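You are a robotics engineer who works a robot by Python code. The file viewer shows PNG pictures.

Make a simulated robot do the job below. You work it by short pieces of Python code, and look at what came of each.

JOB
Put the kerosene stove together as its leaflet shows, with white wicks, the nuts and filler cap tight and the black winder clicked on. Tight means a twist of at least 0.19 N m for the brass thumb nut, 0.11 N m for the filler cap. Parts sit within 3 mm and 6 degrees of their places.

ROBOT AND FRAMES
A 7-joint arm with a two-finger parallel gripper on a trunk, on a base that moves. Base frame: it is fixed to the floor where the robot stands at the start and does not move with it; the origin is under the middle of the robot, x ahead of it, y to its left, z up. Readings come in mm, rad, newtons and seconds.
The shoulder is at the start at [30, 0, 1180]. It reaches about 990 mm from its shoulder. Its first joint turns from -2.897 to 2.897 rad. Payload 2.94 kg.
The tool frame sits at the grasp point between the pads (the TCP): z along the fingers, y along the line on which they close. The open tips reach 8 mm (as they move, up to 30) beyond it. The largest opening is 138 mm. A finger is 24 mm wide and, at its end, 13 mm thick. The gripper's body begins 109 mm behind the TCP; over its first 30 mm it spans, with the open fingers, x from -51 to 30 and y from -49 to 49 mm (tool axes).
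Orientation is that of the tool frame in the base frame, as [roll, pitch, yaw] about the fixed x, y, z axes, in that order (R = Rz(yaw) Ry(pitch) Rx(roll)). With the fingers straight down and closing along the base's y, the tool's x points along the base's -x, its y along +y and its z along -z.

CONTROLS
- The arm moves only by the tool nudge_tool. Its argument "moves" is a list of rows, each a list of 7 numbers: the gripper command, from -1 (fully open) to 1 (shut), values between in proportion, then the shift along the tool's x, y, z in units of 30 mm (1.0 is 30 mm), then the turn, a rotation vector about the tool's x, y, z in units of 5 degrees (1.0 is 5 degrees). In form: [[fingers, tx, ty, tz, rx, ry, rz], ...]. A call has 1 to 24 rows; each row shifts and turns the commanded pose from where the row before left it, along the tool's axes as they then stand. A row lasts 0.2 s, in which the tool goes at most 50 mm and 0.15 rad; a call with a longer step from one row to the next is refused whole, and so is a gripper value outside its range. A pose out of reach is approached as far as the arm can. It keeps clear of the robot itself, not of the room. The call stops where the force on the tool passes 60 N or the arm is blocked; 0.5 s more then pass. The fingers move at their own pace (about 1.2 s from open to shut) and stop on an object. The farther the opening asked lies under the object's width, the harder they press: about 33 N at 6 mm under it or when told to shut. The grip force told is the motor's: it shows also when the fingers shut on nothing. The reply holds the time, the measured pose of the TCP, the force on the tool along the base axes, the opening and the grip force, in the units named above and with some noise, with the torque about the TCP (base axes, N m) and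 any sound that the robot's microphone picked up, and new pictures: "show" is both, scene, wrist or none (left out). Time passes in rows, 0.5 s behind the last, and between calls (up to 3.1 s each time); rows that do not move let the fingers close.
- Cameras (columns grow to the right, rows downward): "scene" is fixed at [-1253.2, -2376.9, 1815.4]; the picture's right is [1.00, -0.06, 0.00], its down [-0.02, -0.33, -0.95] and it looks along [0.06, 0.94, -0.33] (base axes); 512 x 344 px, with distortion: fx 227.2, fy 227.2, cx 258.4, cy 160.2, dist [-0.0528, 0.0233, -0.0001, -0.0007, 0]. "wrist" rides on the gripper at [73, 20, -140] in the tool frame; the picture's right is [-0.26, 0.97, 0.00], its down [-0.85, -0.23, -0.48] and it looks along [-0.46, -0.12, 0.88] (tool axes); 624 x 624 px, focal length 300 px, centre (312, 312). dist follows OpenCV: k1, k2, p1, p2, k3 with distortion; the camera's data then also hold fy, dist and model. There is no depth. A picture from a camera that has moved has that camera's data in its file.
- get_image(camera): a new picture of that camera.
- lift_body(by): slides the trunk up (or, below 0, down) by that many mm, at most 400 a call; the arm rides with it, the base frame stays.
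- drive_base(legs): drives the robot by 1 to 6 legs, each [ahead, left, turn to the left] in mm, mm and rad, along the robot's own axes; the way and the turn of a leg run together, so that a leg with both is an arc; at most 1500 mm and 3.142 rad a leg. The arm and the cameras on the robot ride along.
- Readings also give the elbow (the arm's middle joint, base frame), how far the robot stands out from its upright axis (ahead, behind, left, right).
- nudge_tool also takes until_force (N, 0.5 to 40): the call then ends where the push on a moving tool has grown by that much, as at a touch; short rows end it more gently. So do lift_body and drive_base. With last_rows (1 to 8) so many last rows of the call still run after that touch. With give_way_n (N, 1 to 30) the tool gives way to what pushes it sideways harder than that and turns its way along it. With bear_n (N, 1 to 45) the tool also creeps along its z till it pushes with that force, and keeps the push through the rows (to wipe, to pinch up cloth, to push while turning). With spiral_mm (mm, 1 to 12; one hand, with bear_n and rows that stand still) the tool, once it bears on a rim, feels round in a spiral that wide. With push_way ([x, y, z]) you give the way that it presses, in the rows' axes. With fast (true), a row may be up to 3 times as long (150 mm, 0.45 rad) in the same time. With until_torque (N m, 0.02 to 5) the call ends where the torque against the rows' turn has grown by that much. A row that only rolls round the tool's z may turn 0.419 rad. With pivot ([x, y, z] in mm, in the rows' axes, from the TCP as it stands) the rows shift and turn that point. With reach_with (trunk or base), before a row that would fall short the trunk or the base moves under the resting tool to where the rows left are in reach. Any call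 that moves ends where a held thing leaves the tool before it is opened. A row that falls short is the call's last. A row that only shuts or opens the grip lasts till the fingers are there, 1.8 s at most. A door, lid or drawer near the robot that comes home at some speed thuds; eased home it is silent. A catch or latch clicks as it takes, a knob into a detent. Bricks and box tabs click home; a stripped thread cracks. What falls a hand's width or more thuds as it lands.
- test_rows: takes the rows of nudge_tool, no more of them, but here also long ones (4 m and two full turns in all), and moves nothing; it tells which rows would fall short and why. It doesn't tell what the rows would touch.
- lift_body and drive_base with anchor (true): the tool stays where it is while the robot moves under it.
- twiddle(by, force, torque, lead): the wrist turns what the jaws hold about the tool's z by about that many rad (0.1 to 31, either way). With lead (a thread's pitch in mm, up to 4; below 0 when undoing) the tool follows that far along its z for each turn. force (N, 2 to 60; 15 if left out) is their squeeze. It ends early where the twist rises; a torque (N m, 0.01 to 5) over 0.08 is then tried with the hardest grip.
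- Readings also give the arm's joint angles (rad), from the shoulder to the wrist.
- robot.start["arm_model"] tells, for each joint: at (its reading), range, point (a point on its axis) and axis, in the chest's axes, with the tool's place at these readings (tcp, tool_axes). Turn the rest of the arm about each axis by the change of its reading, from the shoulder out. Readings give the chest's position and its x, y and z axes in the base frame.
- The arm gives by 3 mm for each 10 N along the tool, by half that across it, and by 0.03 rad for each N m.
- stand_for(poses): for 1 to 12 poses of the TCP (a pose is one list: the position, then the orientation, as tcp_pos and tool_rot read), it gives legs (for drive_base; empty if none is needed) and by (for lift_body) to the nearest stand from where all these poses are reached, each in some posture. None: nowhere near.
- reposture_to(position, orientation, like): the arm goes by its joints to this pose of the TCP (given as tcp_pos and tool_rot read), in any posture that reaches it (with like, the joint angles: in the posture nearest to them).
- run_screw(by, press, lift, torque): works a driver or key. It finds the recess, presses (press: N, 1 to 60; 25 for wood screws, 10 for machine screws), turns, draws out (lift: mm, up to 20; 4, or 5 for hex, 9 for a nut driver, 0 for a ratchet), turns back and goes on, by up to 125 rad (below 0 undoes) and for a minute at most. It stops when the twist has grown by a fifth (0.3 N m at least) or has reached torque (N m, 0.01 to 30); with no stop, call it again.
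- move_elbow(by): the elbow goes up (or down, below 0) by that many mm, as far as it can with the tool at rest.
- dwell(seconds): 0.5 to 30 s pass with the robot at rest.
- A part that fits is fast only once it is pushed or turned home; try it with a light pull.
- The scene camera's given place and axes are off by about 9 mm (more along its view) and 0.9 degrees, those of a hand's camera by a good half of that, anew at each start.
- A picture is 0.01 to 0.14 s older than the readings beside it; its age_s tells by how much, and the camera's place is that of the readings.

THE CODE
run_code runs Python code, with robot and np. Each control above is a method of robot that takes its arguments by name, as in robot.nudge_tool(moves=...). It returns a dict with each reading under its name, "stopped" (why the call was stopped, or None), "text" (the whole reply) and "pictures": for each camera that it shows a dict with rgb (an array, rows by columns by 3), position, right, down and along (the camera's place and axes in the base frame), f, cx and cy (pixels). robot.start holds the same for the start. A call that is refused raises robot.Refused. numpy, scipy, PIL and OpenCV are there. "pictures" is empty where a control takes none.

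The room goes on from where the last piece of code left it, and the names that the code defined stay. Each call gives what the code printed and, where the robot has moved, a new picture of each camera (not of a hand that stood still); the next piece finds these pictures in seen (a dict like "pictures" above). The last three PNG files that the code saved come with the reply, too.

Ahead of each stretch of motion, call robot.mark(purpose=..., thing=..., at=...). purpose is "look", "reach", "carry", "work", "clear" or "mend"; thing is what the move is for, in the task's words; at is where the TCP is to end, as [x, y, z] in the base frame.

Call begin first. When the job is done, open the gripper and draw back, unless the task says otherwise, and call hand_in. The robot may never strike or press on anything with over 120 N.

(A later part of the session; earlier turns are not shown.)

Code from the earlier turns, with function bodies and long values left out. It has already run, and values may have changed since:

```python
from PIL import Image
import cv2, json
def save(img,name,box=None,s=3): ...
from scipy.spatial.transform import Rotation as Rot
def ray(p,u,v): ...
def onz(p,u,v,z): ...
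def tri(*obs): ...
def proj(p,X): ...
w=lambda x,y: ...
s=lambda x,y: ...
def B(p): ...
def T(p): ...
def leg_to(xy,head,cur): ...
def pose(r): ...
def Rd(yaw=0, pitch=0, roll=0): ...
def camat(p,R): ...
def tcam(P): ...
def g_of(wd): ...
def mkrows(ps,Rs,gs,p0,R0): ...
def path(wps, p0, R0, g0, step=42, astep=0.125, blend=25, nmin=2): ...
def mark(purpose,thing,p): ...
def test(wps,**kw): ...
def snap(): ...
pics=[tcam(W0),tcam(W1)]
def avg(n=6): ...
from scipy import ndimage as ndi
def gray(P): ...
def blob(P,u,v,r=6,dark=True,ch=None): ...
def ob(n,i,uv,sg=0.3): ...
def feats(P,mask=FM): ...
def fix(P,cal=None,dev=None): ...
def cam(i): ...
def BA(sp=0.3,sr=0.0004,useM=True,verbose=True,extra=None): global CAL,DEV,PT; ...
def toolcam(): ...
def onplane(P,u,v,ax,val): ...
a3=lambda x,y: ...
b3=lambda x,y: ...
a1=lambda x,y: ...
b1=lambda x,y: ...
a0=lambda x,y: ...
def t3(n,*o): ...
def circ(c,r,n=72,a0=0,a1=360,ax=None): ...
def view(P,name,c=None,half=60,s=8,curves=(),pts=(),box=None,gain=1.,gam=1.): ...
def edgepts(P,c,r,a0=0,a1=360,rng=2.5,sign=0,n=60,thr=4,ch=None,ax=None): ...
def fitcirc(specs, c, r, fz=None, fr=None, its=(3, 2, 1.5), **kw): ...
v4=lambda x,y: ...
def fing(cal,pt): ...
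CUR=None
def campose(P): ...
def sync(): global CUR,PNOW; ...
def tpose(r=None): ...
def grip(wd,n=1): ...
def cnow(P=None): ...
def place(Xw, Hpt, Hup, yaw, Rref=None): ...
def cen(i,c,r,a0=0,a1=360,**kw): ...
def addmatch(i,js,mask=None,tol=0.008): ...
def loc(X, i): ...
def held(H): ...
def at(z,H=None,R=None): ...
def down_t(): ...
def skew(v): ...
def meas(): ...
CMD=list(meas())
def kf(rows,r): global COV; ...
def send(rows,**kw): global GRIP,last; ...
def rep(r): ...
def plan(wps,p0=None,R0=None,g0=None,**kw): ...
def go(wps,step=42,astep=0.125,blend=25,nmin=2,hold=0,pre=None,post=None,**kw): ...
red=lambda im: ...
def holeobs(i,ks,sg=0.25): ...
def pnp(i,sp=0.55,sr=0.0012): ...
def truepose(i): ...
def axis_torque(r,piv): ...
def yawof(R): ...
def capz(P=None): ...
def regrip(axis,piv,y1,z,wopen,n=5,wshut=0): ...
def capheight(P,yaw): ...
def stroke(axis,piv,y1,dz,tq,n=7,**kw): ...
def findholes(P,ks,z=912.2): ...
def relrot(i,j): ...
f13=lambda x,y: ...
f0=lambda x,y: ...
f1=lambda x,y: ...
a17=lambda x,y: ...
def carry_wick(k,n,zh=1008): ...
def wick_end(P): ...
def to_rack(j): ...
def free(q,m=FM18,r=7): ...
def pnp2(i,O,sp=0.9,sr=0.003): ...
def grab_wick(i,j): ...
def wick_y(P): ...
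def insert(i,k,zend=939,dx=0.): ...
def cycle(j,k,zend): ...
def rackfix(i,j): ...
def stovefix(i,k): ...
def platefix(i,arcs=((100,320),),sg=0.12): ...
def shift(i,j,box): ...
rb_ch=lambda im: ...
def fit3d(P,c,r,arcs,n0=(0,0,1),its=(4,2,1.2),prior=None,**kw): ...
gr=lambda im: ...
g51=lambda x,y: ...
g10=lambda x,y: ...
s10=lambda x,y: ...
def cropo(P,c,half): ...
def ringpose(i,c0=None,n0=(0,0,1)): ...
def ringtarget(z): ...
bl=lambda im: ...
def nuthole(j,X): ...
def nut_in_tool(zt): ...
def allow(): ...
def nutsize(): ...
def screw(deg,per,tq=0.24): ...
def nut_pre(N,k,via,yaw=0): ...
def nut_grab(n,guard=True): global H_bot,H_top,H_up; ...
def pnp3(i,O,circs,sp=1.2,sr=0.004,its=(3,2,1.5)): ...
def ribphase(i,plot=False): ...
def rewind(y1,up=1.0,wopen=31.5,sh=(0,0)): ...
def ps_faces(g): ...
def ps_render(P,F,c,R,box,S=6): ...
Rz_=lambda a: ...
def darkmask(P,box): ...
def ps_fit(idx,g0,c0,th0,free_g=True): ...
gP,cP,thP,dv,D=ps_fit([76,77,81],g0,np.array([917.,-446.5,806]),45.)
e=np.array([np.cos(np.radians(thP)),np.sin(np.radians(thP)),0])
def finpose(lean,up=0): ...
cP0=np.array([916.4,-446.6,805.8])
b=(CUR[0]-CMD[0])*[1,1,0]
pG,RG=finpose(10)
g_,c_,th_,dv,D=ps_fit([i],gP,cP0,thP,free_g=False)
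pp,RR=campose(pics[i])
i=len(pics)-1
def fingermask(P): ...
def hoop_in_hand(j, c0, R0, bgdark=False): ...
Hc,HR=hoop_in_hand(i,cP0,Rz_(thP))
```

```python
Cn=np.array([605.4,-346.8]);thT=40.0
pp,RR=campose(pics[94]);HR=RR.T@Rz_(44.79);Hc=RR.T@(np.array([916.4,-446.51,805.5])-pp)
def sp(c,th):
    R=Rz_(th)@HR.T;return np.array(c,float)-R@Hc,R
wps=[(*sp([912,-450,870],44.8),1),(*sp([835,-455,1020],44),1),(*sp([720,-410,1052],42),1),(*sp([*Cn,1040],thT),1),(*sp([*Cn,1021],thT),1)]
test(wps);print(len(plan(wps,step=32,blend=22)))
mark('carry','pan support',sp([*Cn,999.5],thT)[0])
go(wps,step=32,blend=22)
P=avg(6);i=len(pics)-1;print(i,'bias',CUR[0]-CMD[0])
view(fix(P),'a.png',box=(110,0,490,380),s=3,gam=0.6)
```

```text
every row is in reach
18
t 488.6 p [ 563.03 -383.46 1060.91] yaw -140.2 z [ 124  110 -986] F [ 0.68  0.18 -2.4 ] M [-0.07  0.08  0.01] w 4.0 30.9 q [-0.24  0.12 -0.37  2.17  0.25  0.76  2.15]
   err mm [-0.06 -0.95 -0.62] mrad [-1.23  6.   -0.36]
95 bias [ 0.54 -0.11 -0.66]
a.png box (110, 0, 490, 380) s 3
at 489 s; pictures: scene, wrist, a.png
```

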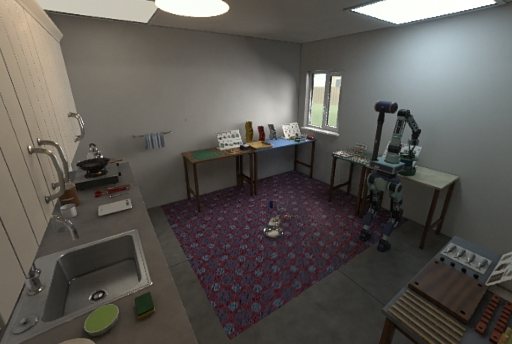

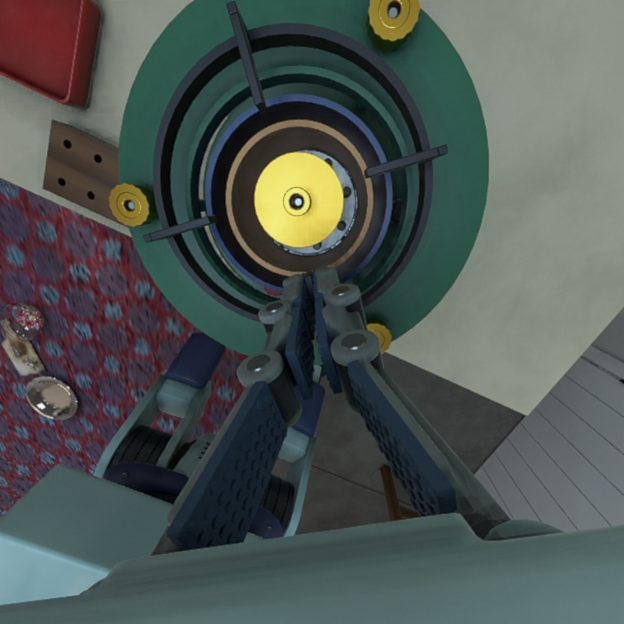

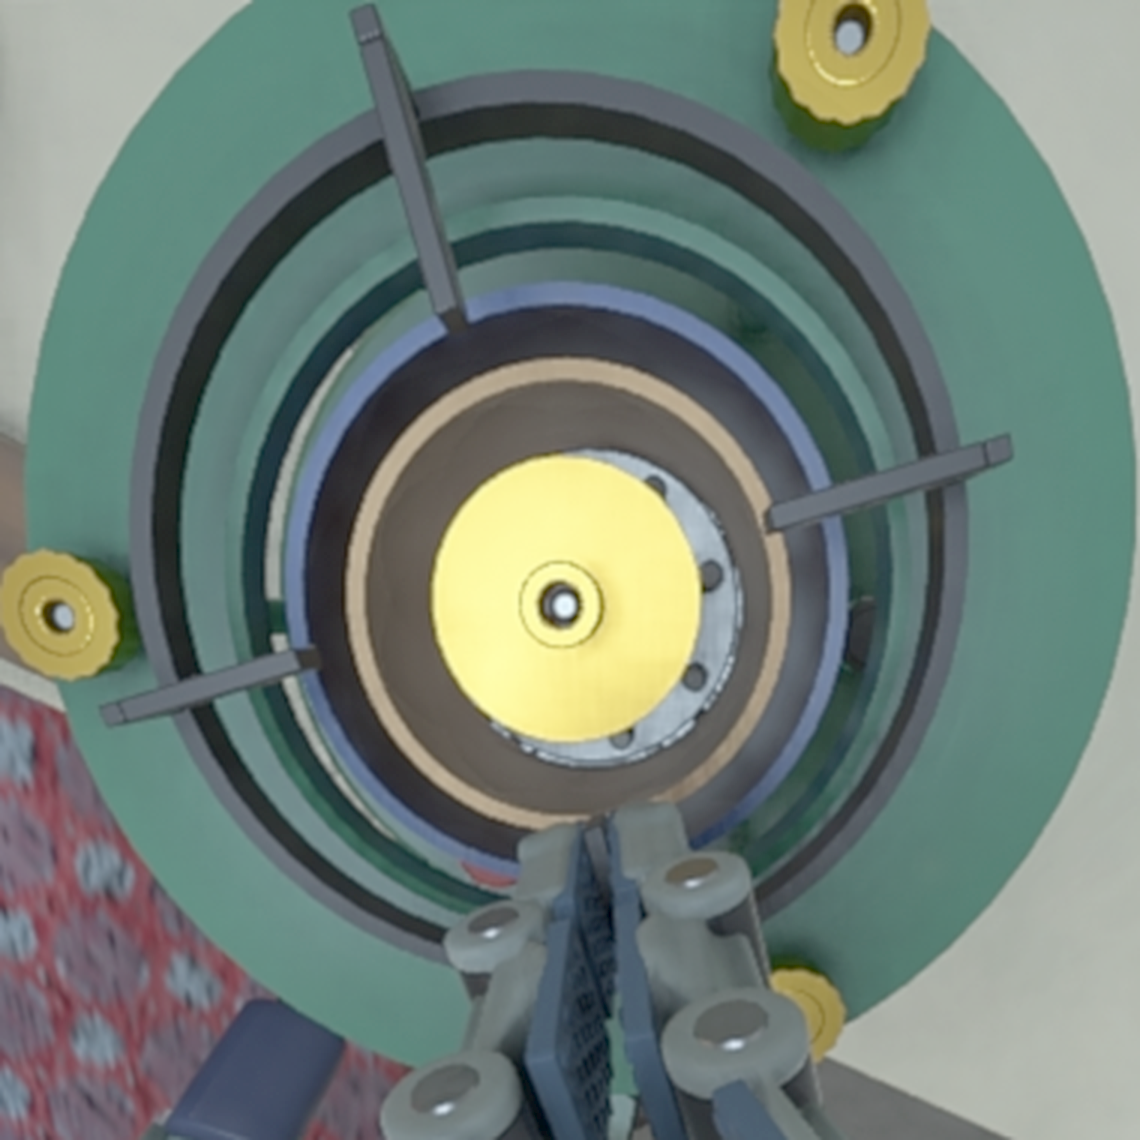

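```python
P=fix(pics[95]);pp,RR=campose(pics[95]);hc=pp+RR@Hc;hR=RR@HR
print('hoop',hc,hR[:,2],np.degrees(np.arctan2(hR[1,0],hR[0,0])))
gch=lambda im:im[...,1]
arcs=[(P,-40,30),(P,55,120),(P,145,190),(P,265,300)]
hb,rb=fitcirc(arcs,hc,72.6,fz=hc[2],sign=-1,ch=gch)
ht,rt=fitcirc(arcs,hc+[0,0,11.5],76.8,fz=hc[2]+11.5,sign=1,ch=gch)
li,rl=fitcirc(arcs,[*Cn,1008.5],68.4,fz=1008.5,sign=1,ch=gch,its=(4,2,1.5))
ro_,rr_=fitcirc([(P,-100,-20),(P,55,100),(P,135,190)],[*Cn,999.5],120.3,fz=999.5,its=(5,2,1.5))
NN=[]
for k,X in enumerate([[709.9,-355.2],[560.3,-250],[544,-435]]):
    if k==2: continue
    c1,r1=fitcirc([(P,0,360)],[*X,1013.2],12.6,fz=1013.2,sign=-1,ch=rb_ch,its=(7,3,1.5));NN.append(c1)
    print('ang',np.degrees(np.arctan2(c1[1]-li[1],c1[0]-li[0]))-120*k,np.hypot(*(c1-li)[:2]))
view(P,'a.png',box=(110,0,490,380),s=4,gam=0.6,curves=[circ(hb,rb),circ(ht,rt),circ(li,rl),circ(li,71.5),circ(ro_,rr_)])
```

```text
hoop [ 605.73 -347.16 1020.03] [0.01 0.   1.  ] 40.0104955727302
circle [ 605.4  -347.32 1020.03] r 72.88 n [60, 60, 55, 60] med px 0.11
circle [ 605.53 -347.28 1031.53] r 76.79 n [54, 49, 59, 60] med px 0.11
circle [ 603.61 -349.89 1008.5 ] r 67.92 n [60, 60, 58, 60] med px 0.11
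circle [ 603.34 -350.02  999.5 ] r 119.52 n [60, 60, 55] med px 0.13
circle [ 708.44 -357.7  1013.2 ] r 12.64 n [35] med px 0.17
ang -4.258924631588881 105.12611868889361
circle [ 558.96 -253.8  1013.2 ] r 12.77 n [60] med px 0.13
ang -5.079817890236427 105.95278633823223
a.png box (110, 0, 490, 380) s 4
at 489 s; pictures: a.png
```

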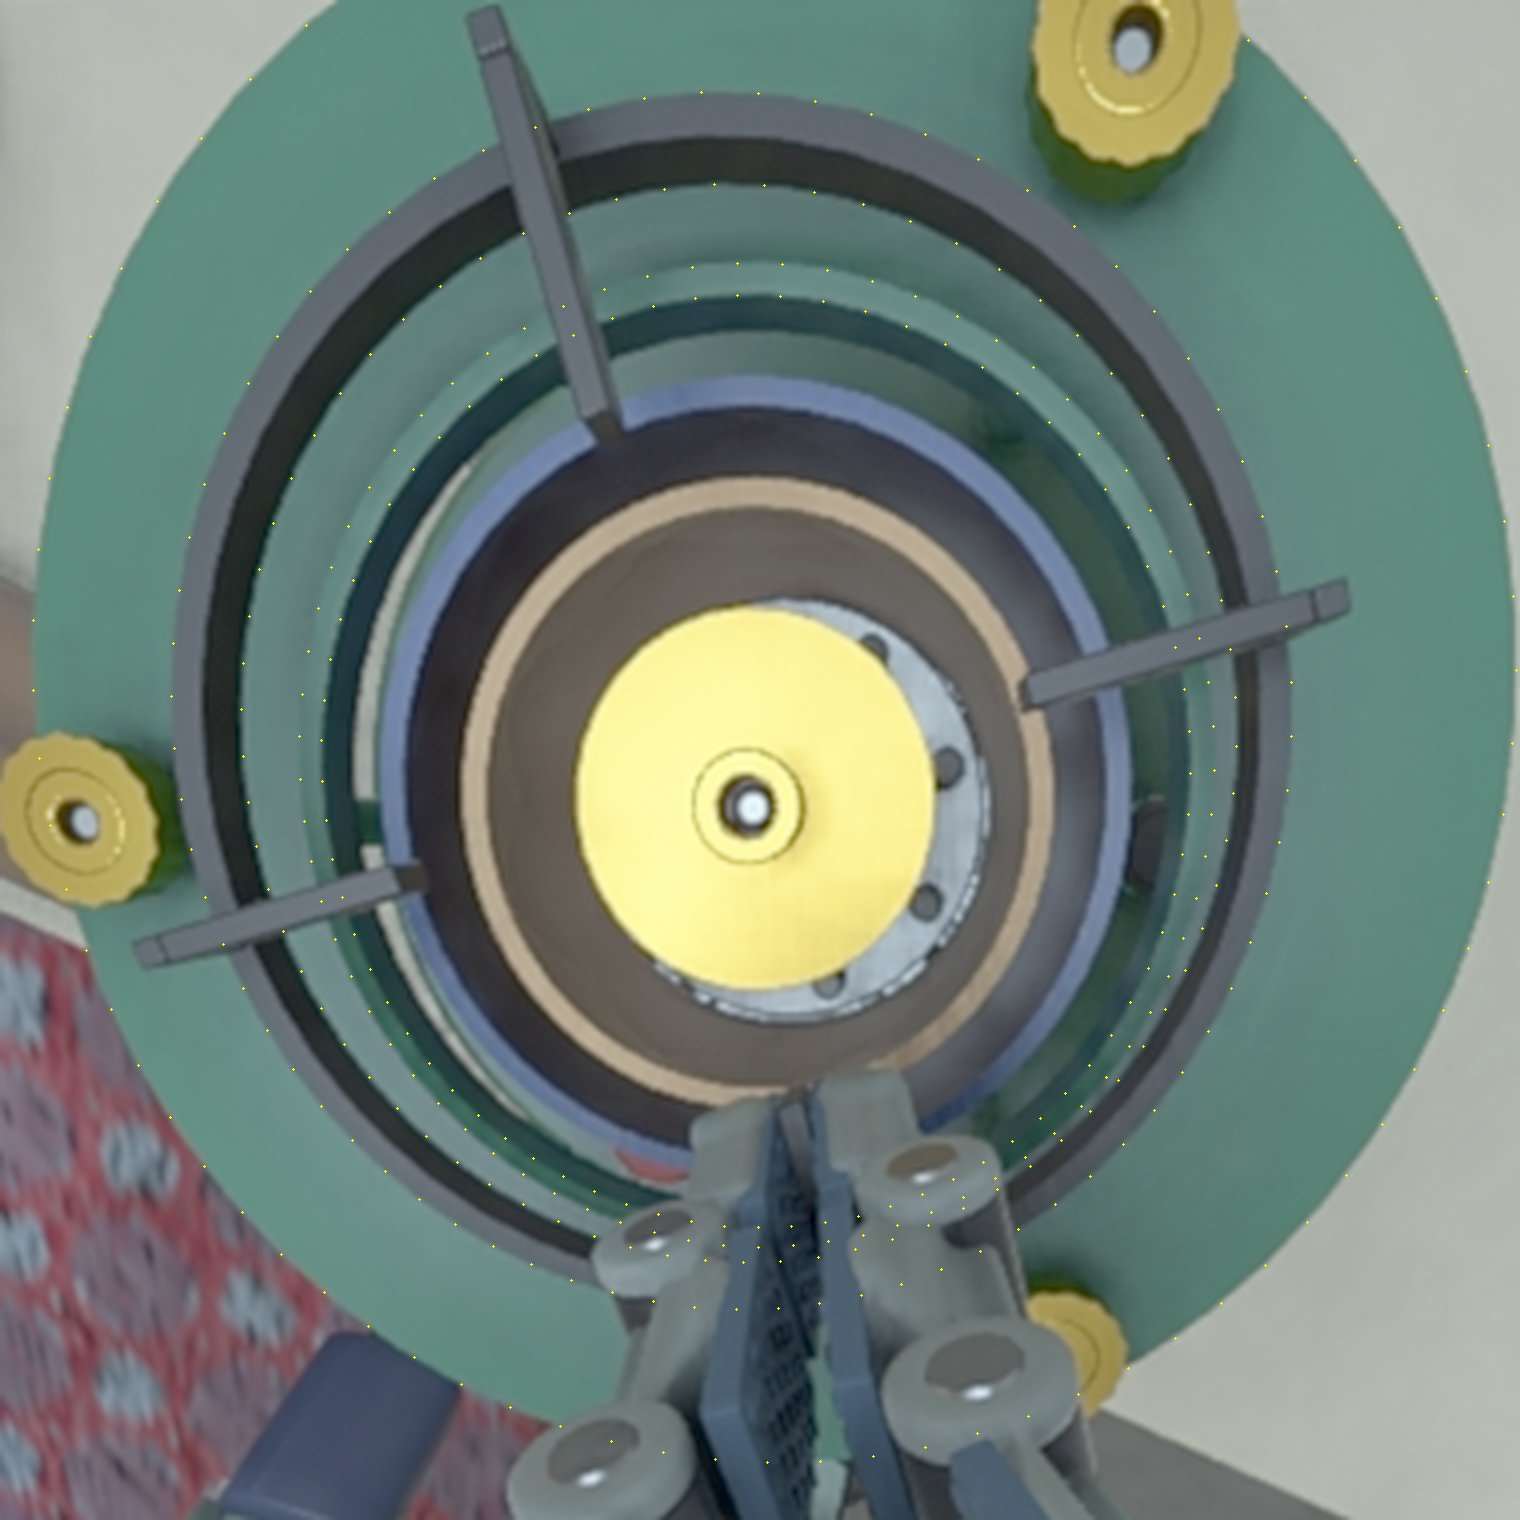

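```python
c=CMD[0].copy();Q=sp([*Cn,1000],40.2)[1]
d=np.array([-1.9,-2.6,0])
r=go([(c+d+[0,0,-6],Q,1),(c+d+[0,0,-24],Q,1)],step=2.5,blend=1,until_force=2.5)
P=avg(6);i=len(pics)-1;P=fix(P);pp,RR=campose(pics[i]);hc=pp+RR@Hc;print(i,'hoop',hc,(RR@HR)[:,2])
arcs=[(P,-40,30),(P,55,120),(P,145,190),(P,265,300)]
ht,rt=fitcirc(arcs,hc+[0,0,11.5],76.8,fr=76.8,sign=1,ch=gch)
li,rl=fitcirc(arcs,[603.6,-349.9,1008.5],68.4,fr=68.4,sign=1,ch=gch,its=(4,2,1.5))
view(P,'a.png',box=(110,0,490,380),s=4,gam=0.6)
```

```text
t 491.5 p [ 561.46 -385.7  1041.19] yaw -140.1 z [ 134  111 -985] F [-0.58 -0.01 -2.2 ] M [-0.05  0.12  0.03] w 4.0 31.5 q [-0.23  0.15 -0.36  2.2   0.29  0.69  2.09]
   >> stopped in row 12: the force on the tool changed by as much as was asked; the commanded pose now lies on the row's line, as far along as the tool got
96 hoop [ 603.19 -350.01 1000.77] [-0.  0.  1.]
circle [ 603.03 -350.07 1012.16] r 76.80 n [60, 60, 60, 60] med px 0.11
circle [ 602.29 -350.06 1007.82] r 68.40 n [60, 60, 57, 60] med px 0.10
a.png box (110, 0, 490, 380) s 4
at 491 s; pictures: scene, wrist, a.png
```

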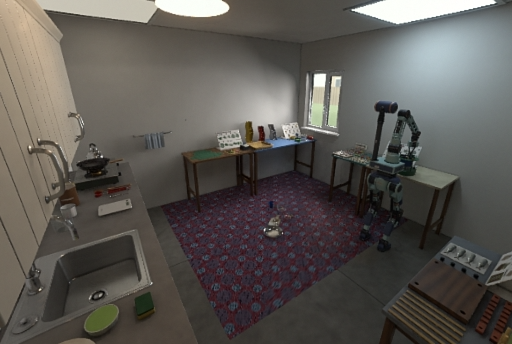

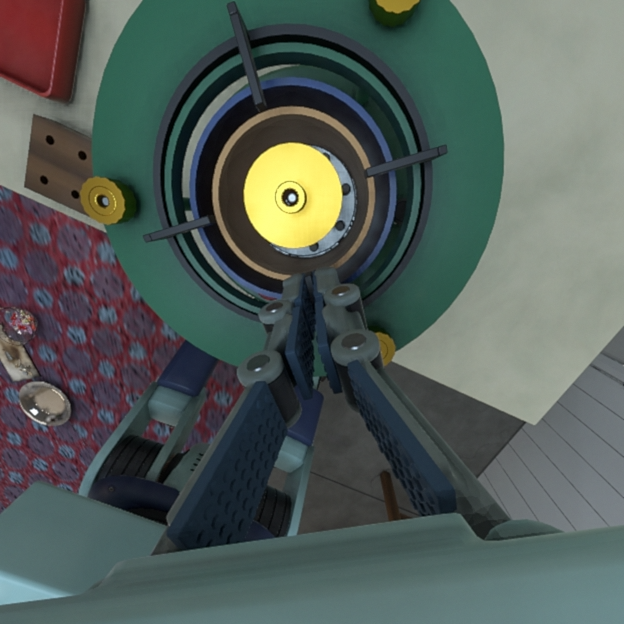

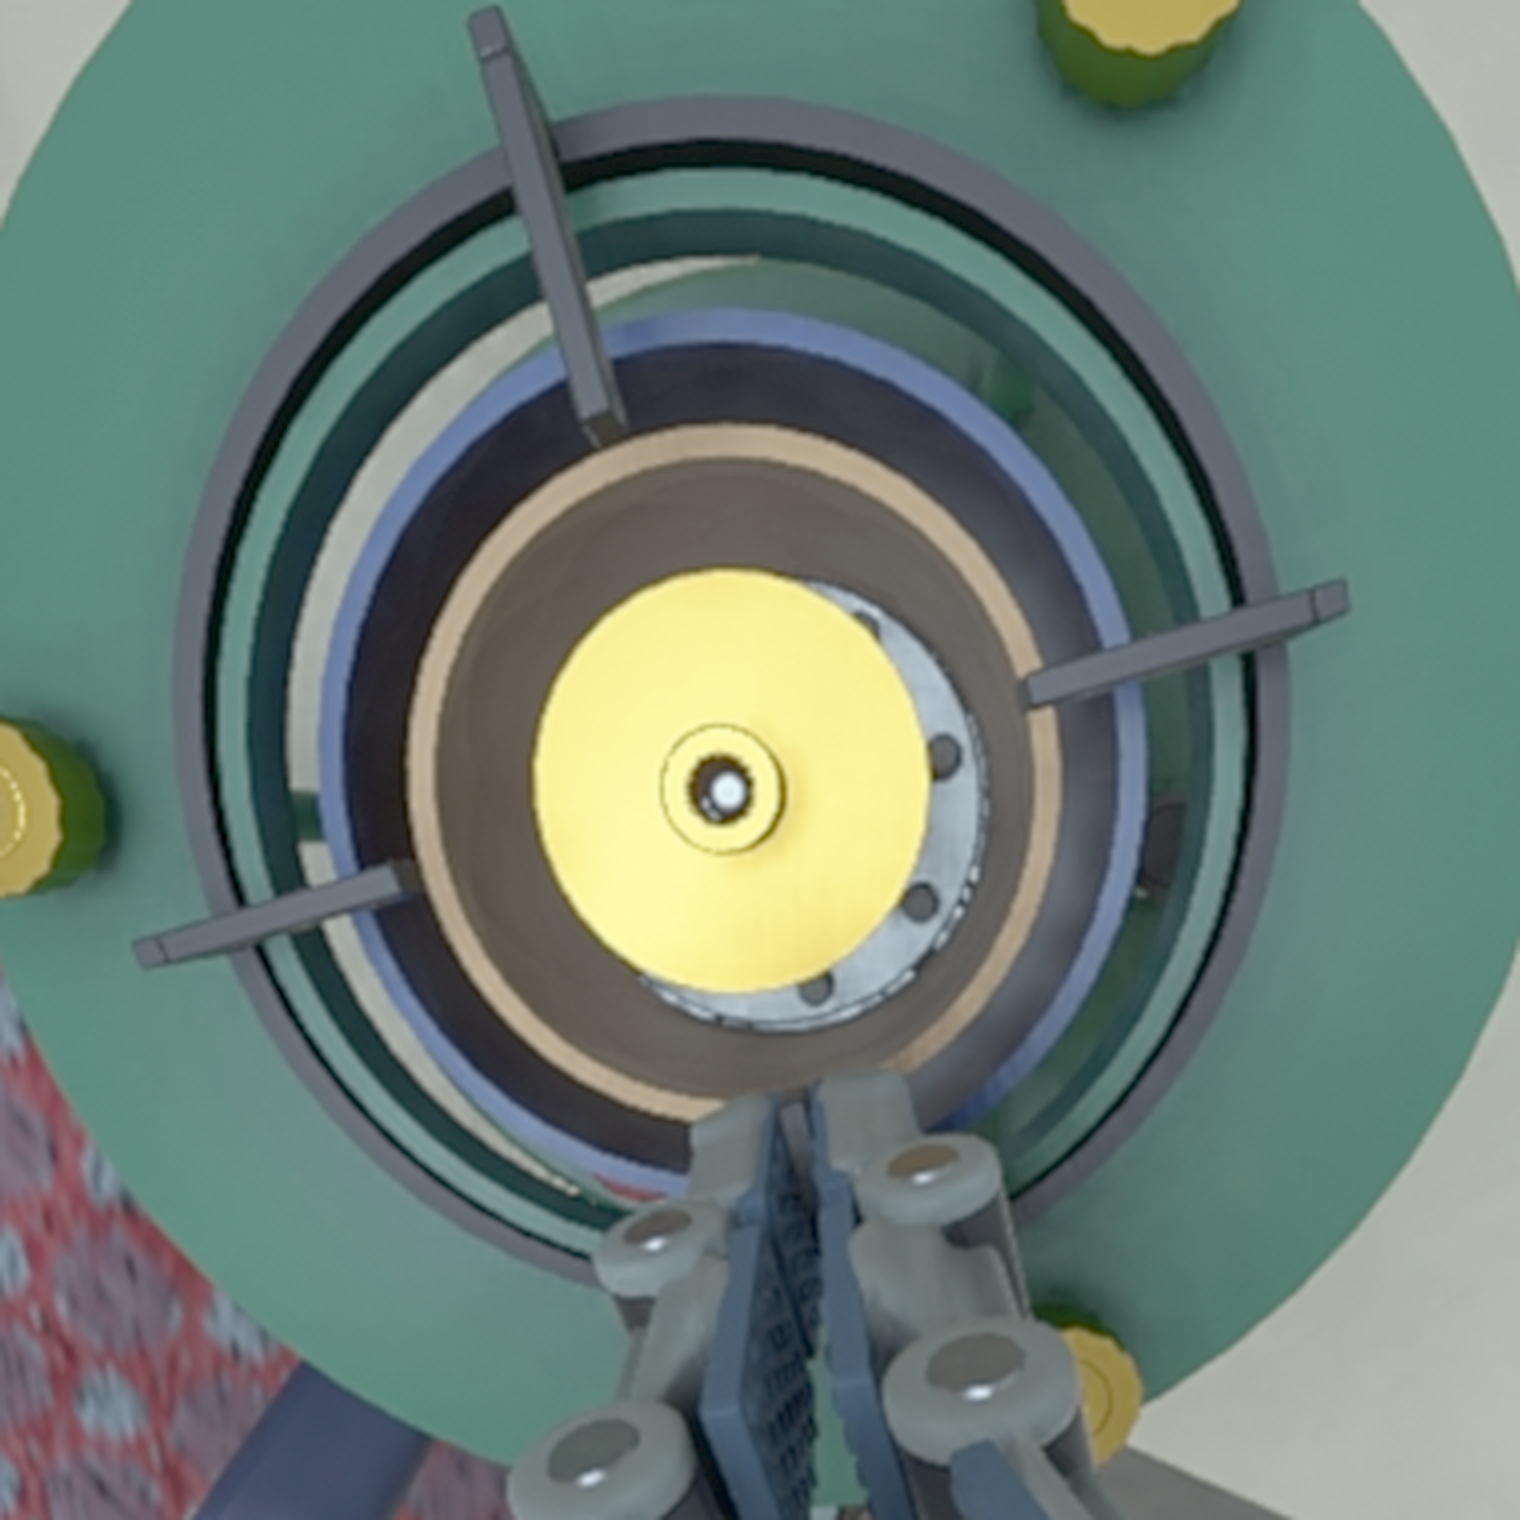

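```python
c=CMD[0].copy();Q=CMD[1].copy()
go([(c+[0,0,-1.0],Q,1)],nmin=1,post=18)
P=avg(5);i=len(pics)-1;P=fix(P);pp,RR=campose(pics[i]);hc=pp+RR@Hc;print(i,'hoop',hc)
arcs=[(P,-40,30),(P,55,120),(P,145,190),(P,265,300)]
ht,rt=fitcirc(arcs,hc+[0,0,11.5],76.8,fr=76.8,sign=1,ch=gch)
li,rl=fitcirc(arcs,[602.6,-349.9,1008.5],68.4,fr=68.4,sign=1,ch=gch,its=(4,2,1.5))
view(P,'a.png',box=(110,0,490,380),s=3,gam=0.6)
```

```text
t 492.3 p [ 561.63 -385.29 1039.2 ] yaw -140.1 z [ 134  111 -985] F [ 0.82  0.22 -0.2 ] M [-0.01  0.04  0.02] w 18.1 0.1 q [-0.23  0.16 -0.36  2.2   0.29  0.69  2.09]
   err mm [ 0.17  0.41 -0.98] mrad [-0.31 -3.54 -3.66]
97 hoop [ 604.31 -349.71  998.1 ]
circle [ 603.94 -349.73 1010.59] r 76.80 n [60, 60, 48, 60] med px 0.11
circle [ 603.12 -349.61 1006.71] r 68.40 n [60, 60, 52, 60] med px 0.10
a.png box (110, 0, 490, 380) s 3
at 492 s; pictures: scene, wrist, a.png
```

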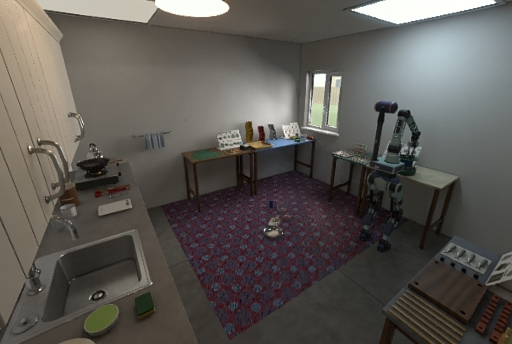

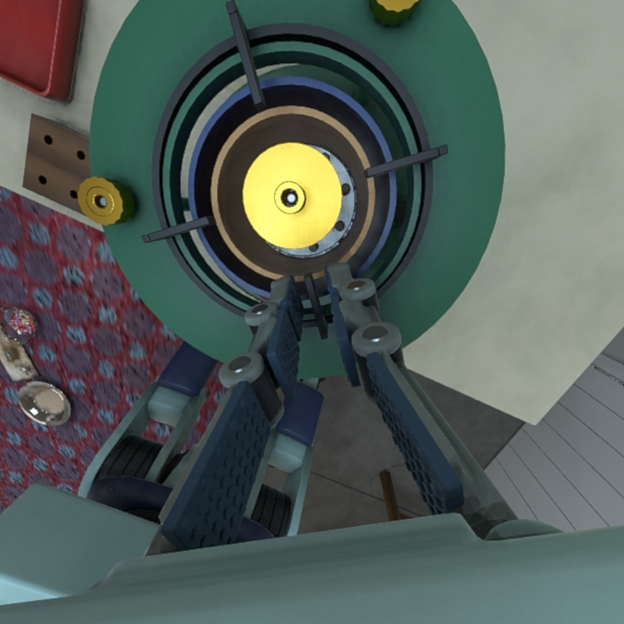

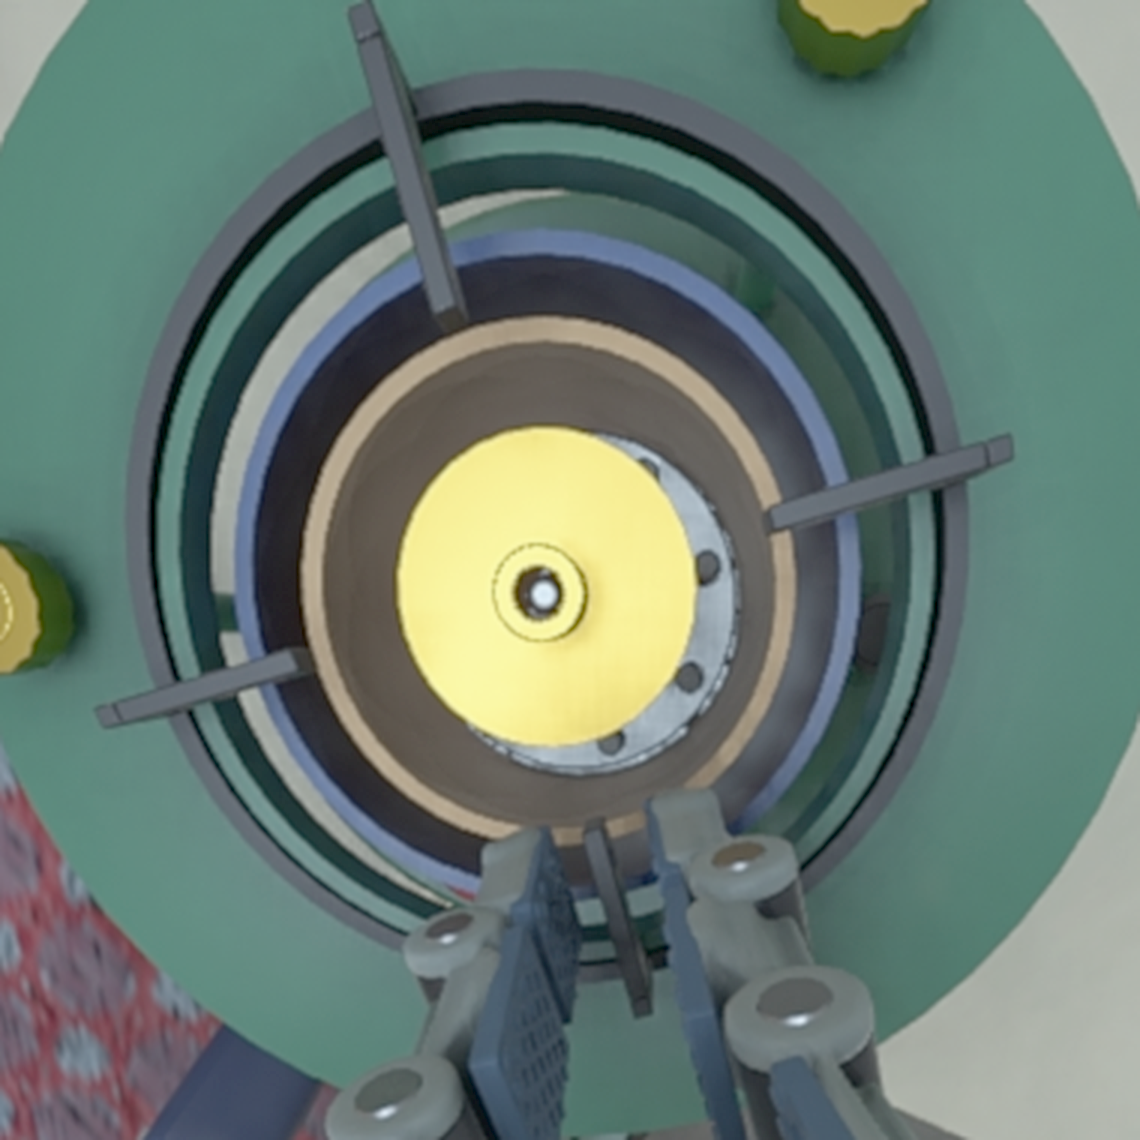

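```python
c=CMD[0].copy();Q=CMD[1].copy();z=Q[:,2]
wps=[(c-35*z,Q,g_of(22)),(c-135*z,Q,-1)]
test(wps)
mark('clear','pan support',c-135*z)
go(wps,step=22,blend=10)
P=avg(8);i=len(pics)-1;P=fix(P)
arcs=[(P,-40,30),(P,55,120),(P,145,210),(P,235,300)]
ht,rt=fitcirc(arcs,[603.9,-349.7,1011.5],76.8,fr=76.8,sign=1,ch=gch,its=(4,2,1.5))
li,rl=fitcirc(arcs,[603,-349.7,1008.5],68.4,fr=68.4,sign=1,ch=gch,its=(3,2,1.5))
view(P,'a.png',li,150,4,gam=0.6)
S=np.mean([robot.get_image(camera='scene')['pictures']['scene']['rgb'].astype(float) for _ in range(6)],0).astype(np.uint8)
Image.fromarray(S[100:240,320:470]).resize((1050,980),Image.LANCZOS).save('b.png')
```

```text
every row is in reach
t 494.7 p [ 543.01 -401.28 1173.15] yaw -139.8 z [ 130  108 -986] F [0.1  0.17 0.1 ] M [-0.02  0.01  0.01] w 137.4 0.0 q [-0.41 -0.09 -0.54  2.03  0.09  1.07  2.26]
   err mm [-0.94 -0.74  0.46] mrad [-3.79 -0.03  3.38]
circle [ 603.66 -350.52 1012.35] r 76.80 n [60, 60, 60, 55] med px 0.11
circle [ 603.02 -350.22 1006.62] r 68.40 n [60, 60, 60, 60] med px 0.01
a.png box (149, 26, 449, 326) s 4
at 495 s; pictures: scene, wrist, a.png, b.png
```

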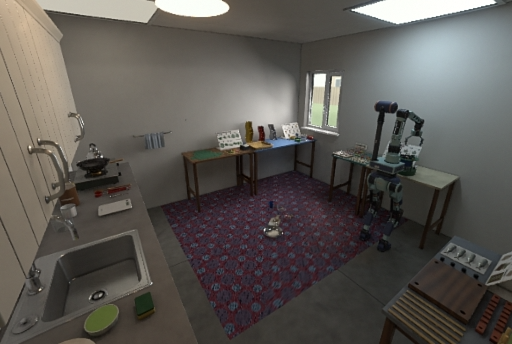

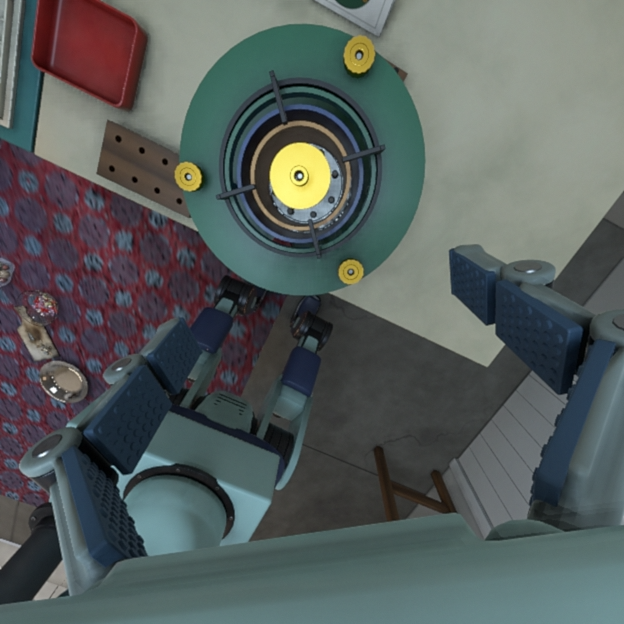

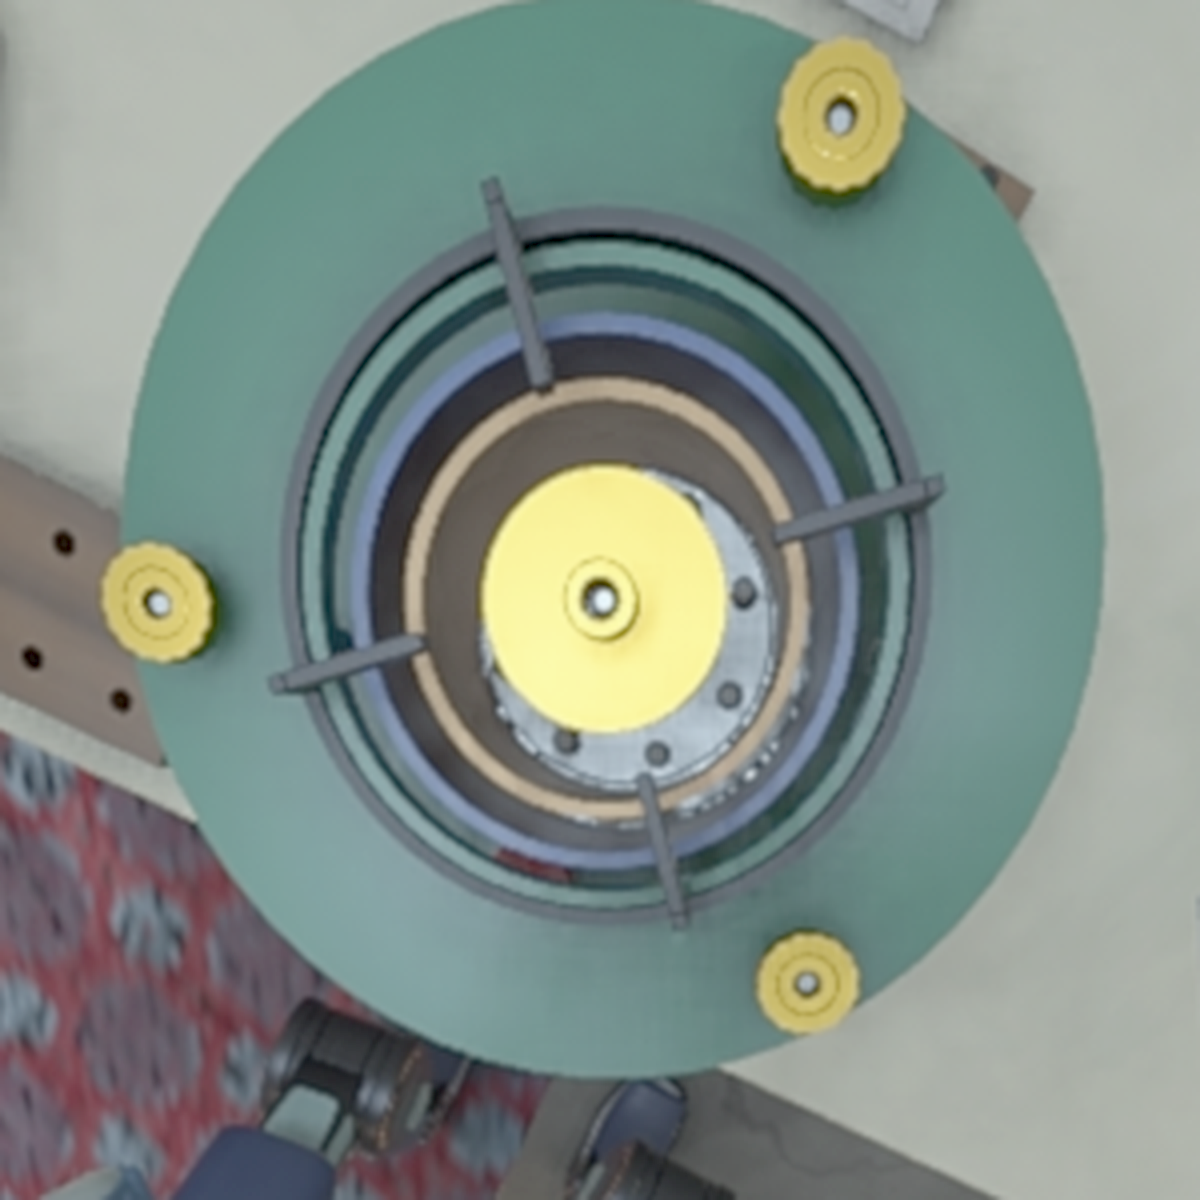

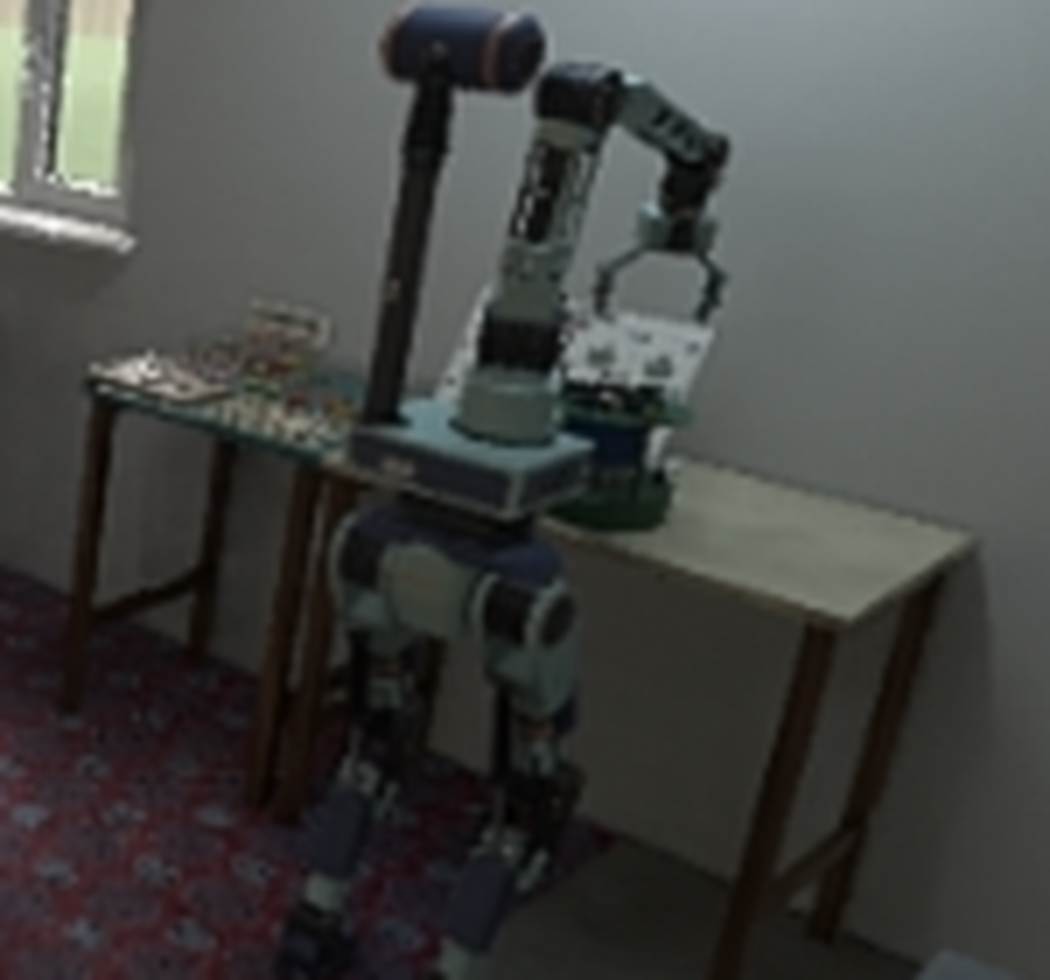

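```python
P=fix(pics[-1]);box=np.array([149,26])
px=lambda x,y:box+np.array([x,y])/4
NN=[]
for xy in [(842,115),(158,602),(807,983)]:
    X=onz(P,*px(*xy),1013.2);c1,r1=fitcirc([(P,0,360)],X,12.6,fz=1013.2,sign=-1,ch=rb_ch,its=(3,2,1.5));NN.append(c1)
NN=np.array(NN);Cs=NN.mean(0);a=[np.degrees(np.arctan2(*(n-Cs)[1::-1]))for n in NN];sa=np.mean([a[0],a[1]-120,a[2]+120]);print('stove centre',Cs,'angle',sa)
f=[onz(P,*px(*xy),1033) for xy in [(490,187),(278,685),(681,922),(934,487)]]
print('fins vs stove',np.degrees(np.arctan2(*(f[0]-f[2])[1::-1]))-sa,np.degrees(np.arctan2(*(f[1]-f[3])[1::-1]))-sa)
arcs=[(P,-40,30),(P,55,120),(P,145,210),(P,235,300)]
print('brown');fitcirc(arcs,[*Cs[:2],989.8],50.85,fr=50.85,sign=-1,ch=rb_ch,its=(3,2,1.5))
print('blue');fitcirc(arcs,[*Cs[:2],992.8],63.2,fr=63.2,sign=-1,ch=bl,its=(3,2,1.5))
print('ring');fitcirc([(P,20,100),(P,140,220),(P,260,340)],[*Cs[:2],999.5],120,fz=999.5,its=(3,2,1.5))
view(P,'a.png',box=(262,135,352,230),s=11,gam=0.6)
view(pics[93],'b.png',box=(0,250,200,624),s=3,gam=0.45)
view(pics[92],'c.png',box=(0,250,200,624),s=3,gam=0.45)
```

```text
circle [ 707.96 -358.07 1013.2 ] r 12.81 n [60] med px 0.11
circle [ 557.84 -254.22 1013.2 ] r 12.97 n [60] med px 0.13
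circle [ 543.06 -436.11 1013.2 ] r 12.93 n [60] med px 0.11
stove centre [ 602.95 -349.47 1013.2 ] angle -4.664950704234681
fins vs stove 44.822494268188386 134.76500652014064
brown
circle [ 602.25 -349.67  991.38] r 50.85 n [60, 60, 60, 60] med px 0.13
blue
circle [ 601.96 -349.78  995.55] r 63.20 n [60, 60, 60, 60] med px 0.12
ring
circle [ 602.44 -350.57  999.5 ] r 120.18 n [60, 60, 60] med px 0.12
a.png box (262, 135, 352, 230) s 11
b.png box (0, 250, 200, 624) s 3
c.png box (0, 250, 200, 624) s 3
at 495 s; pictures: a.png, b.png, c.png
```

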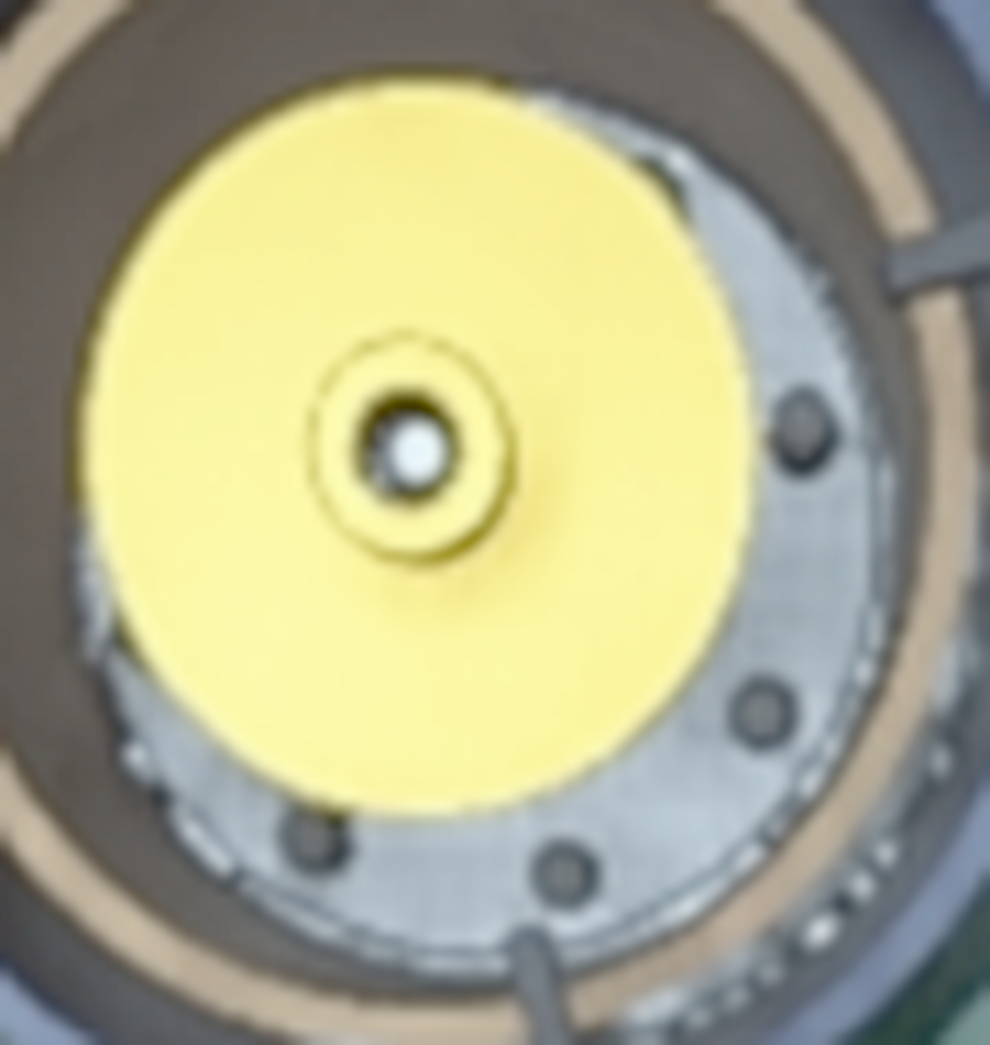

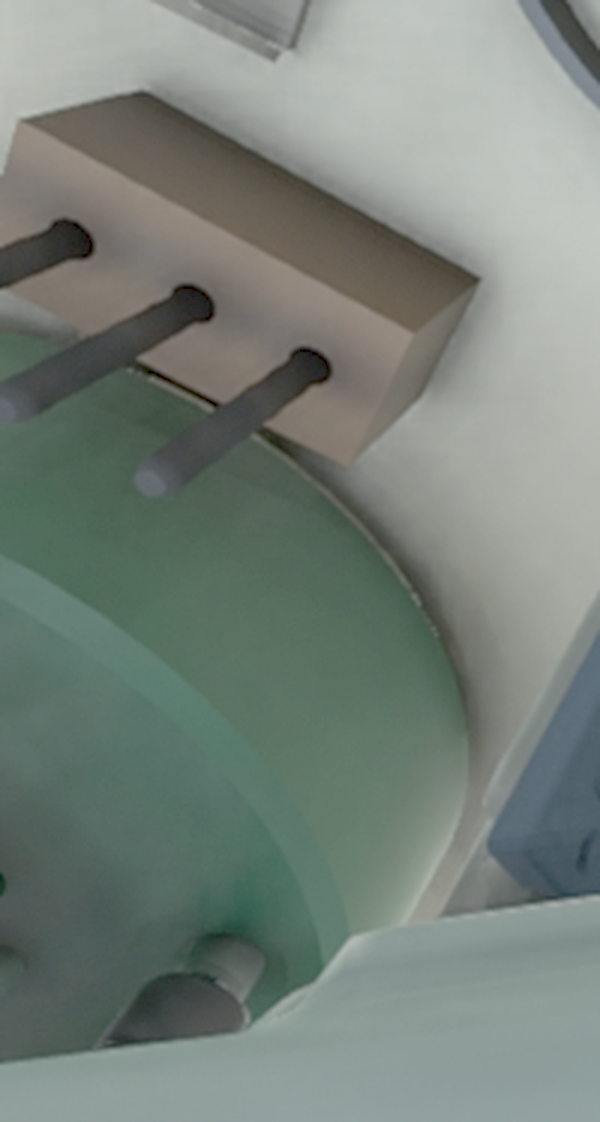

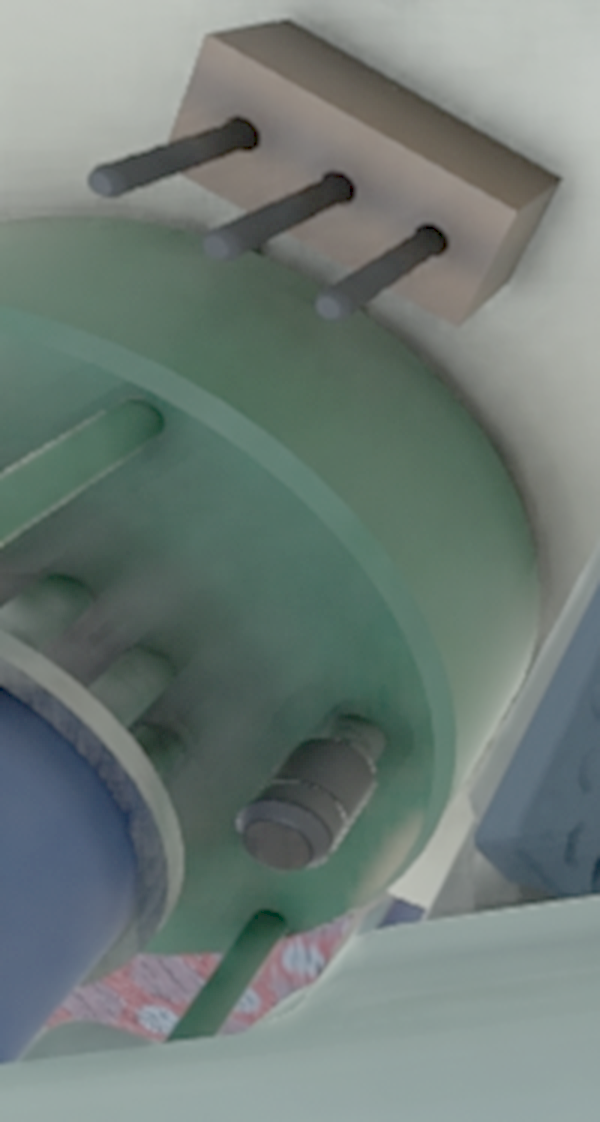

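Request:
hand_in()

```text
Handed in.
```

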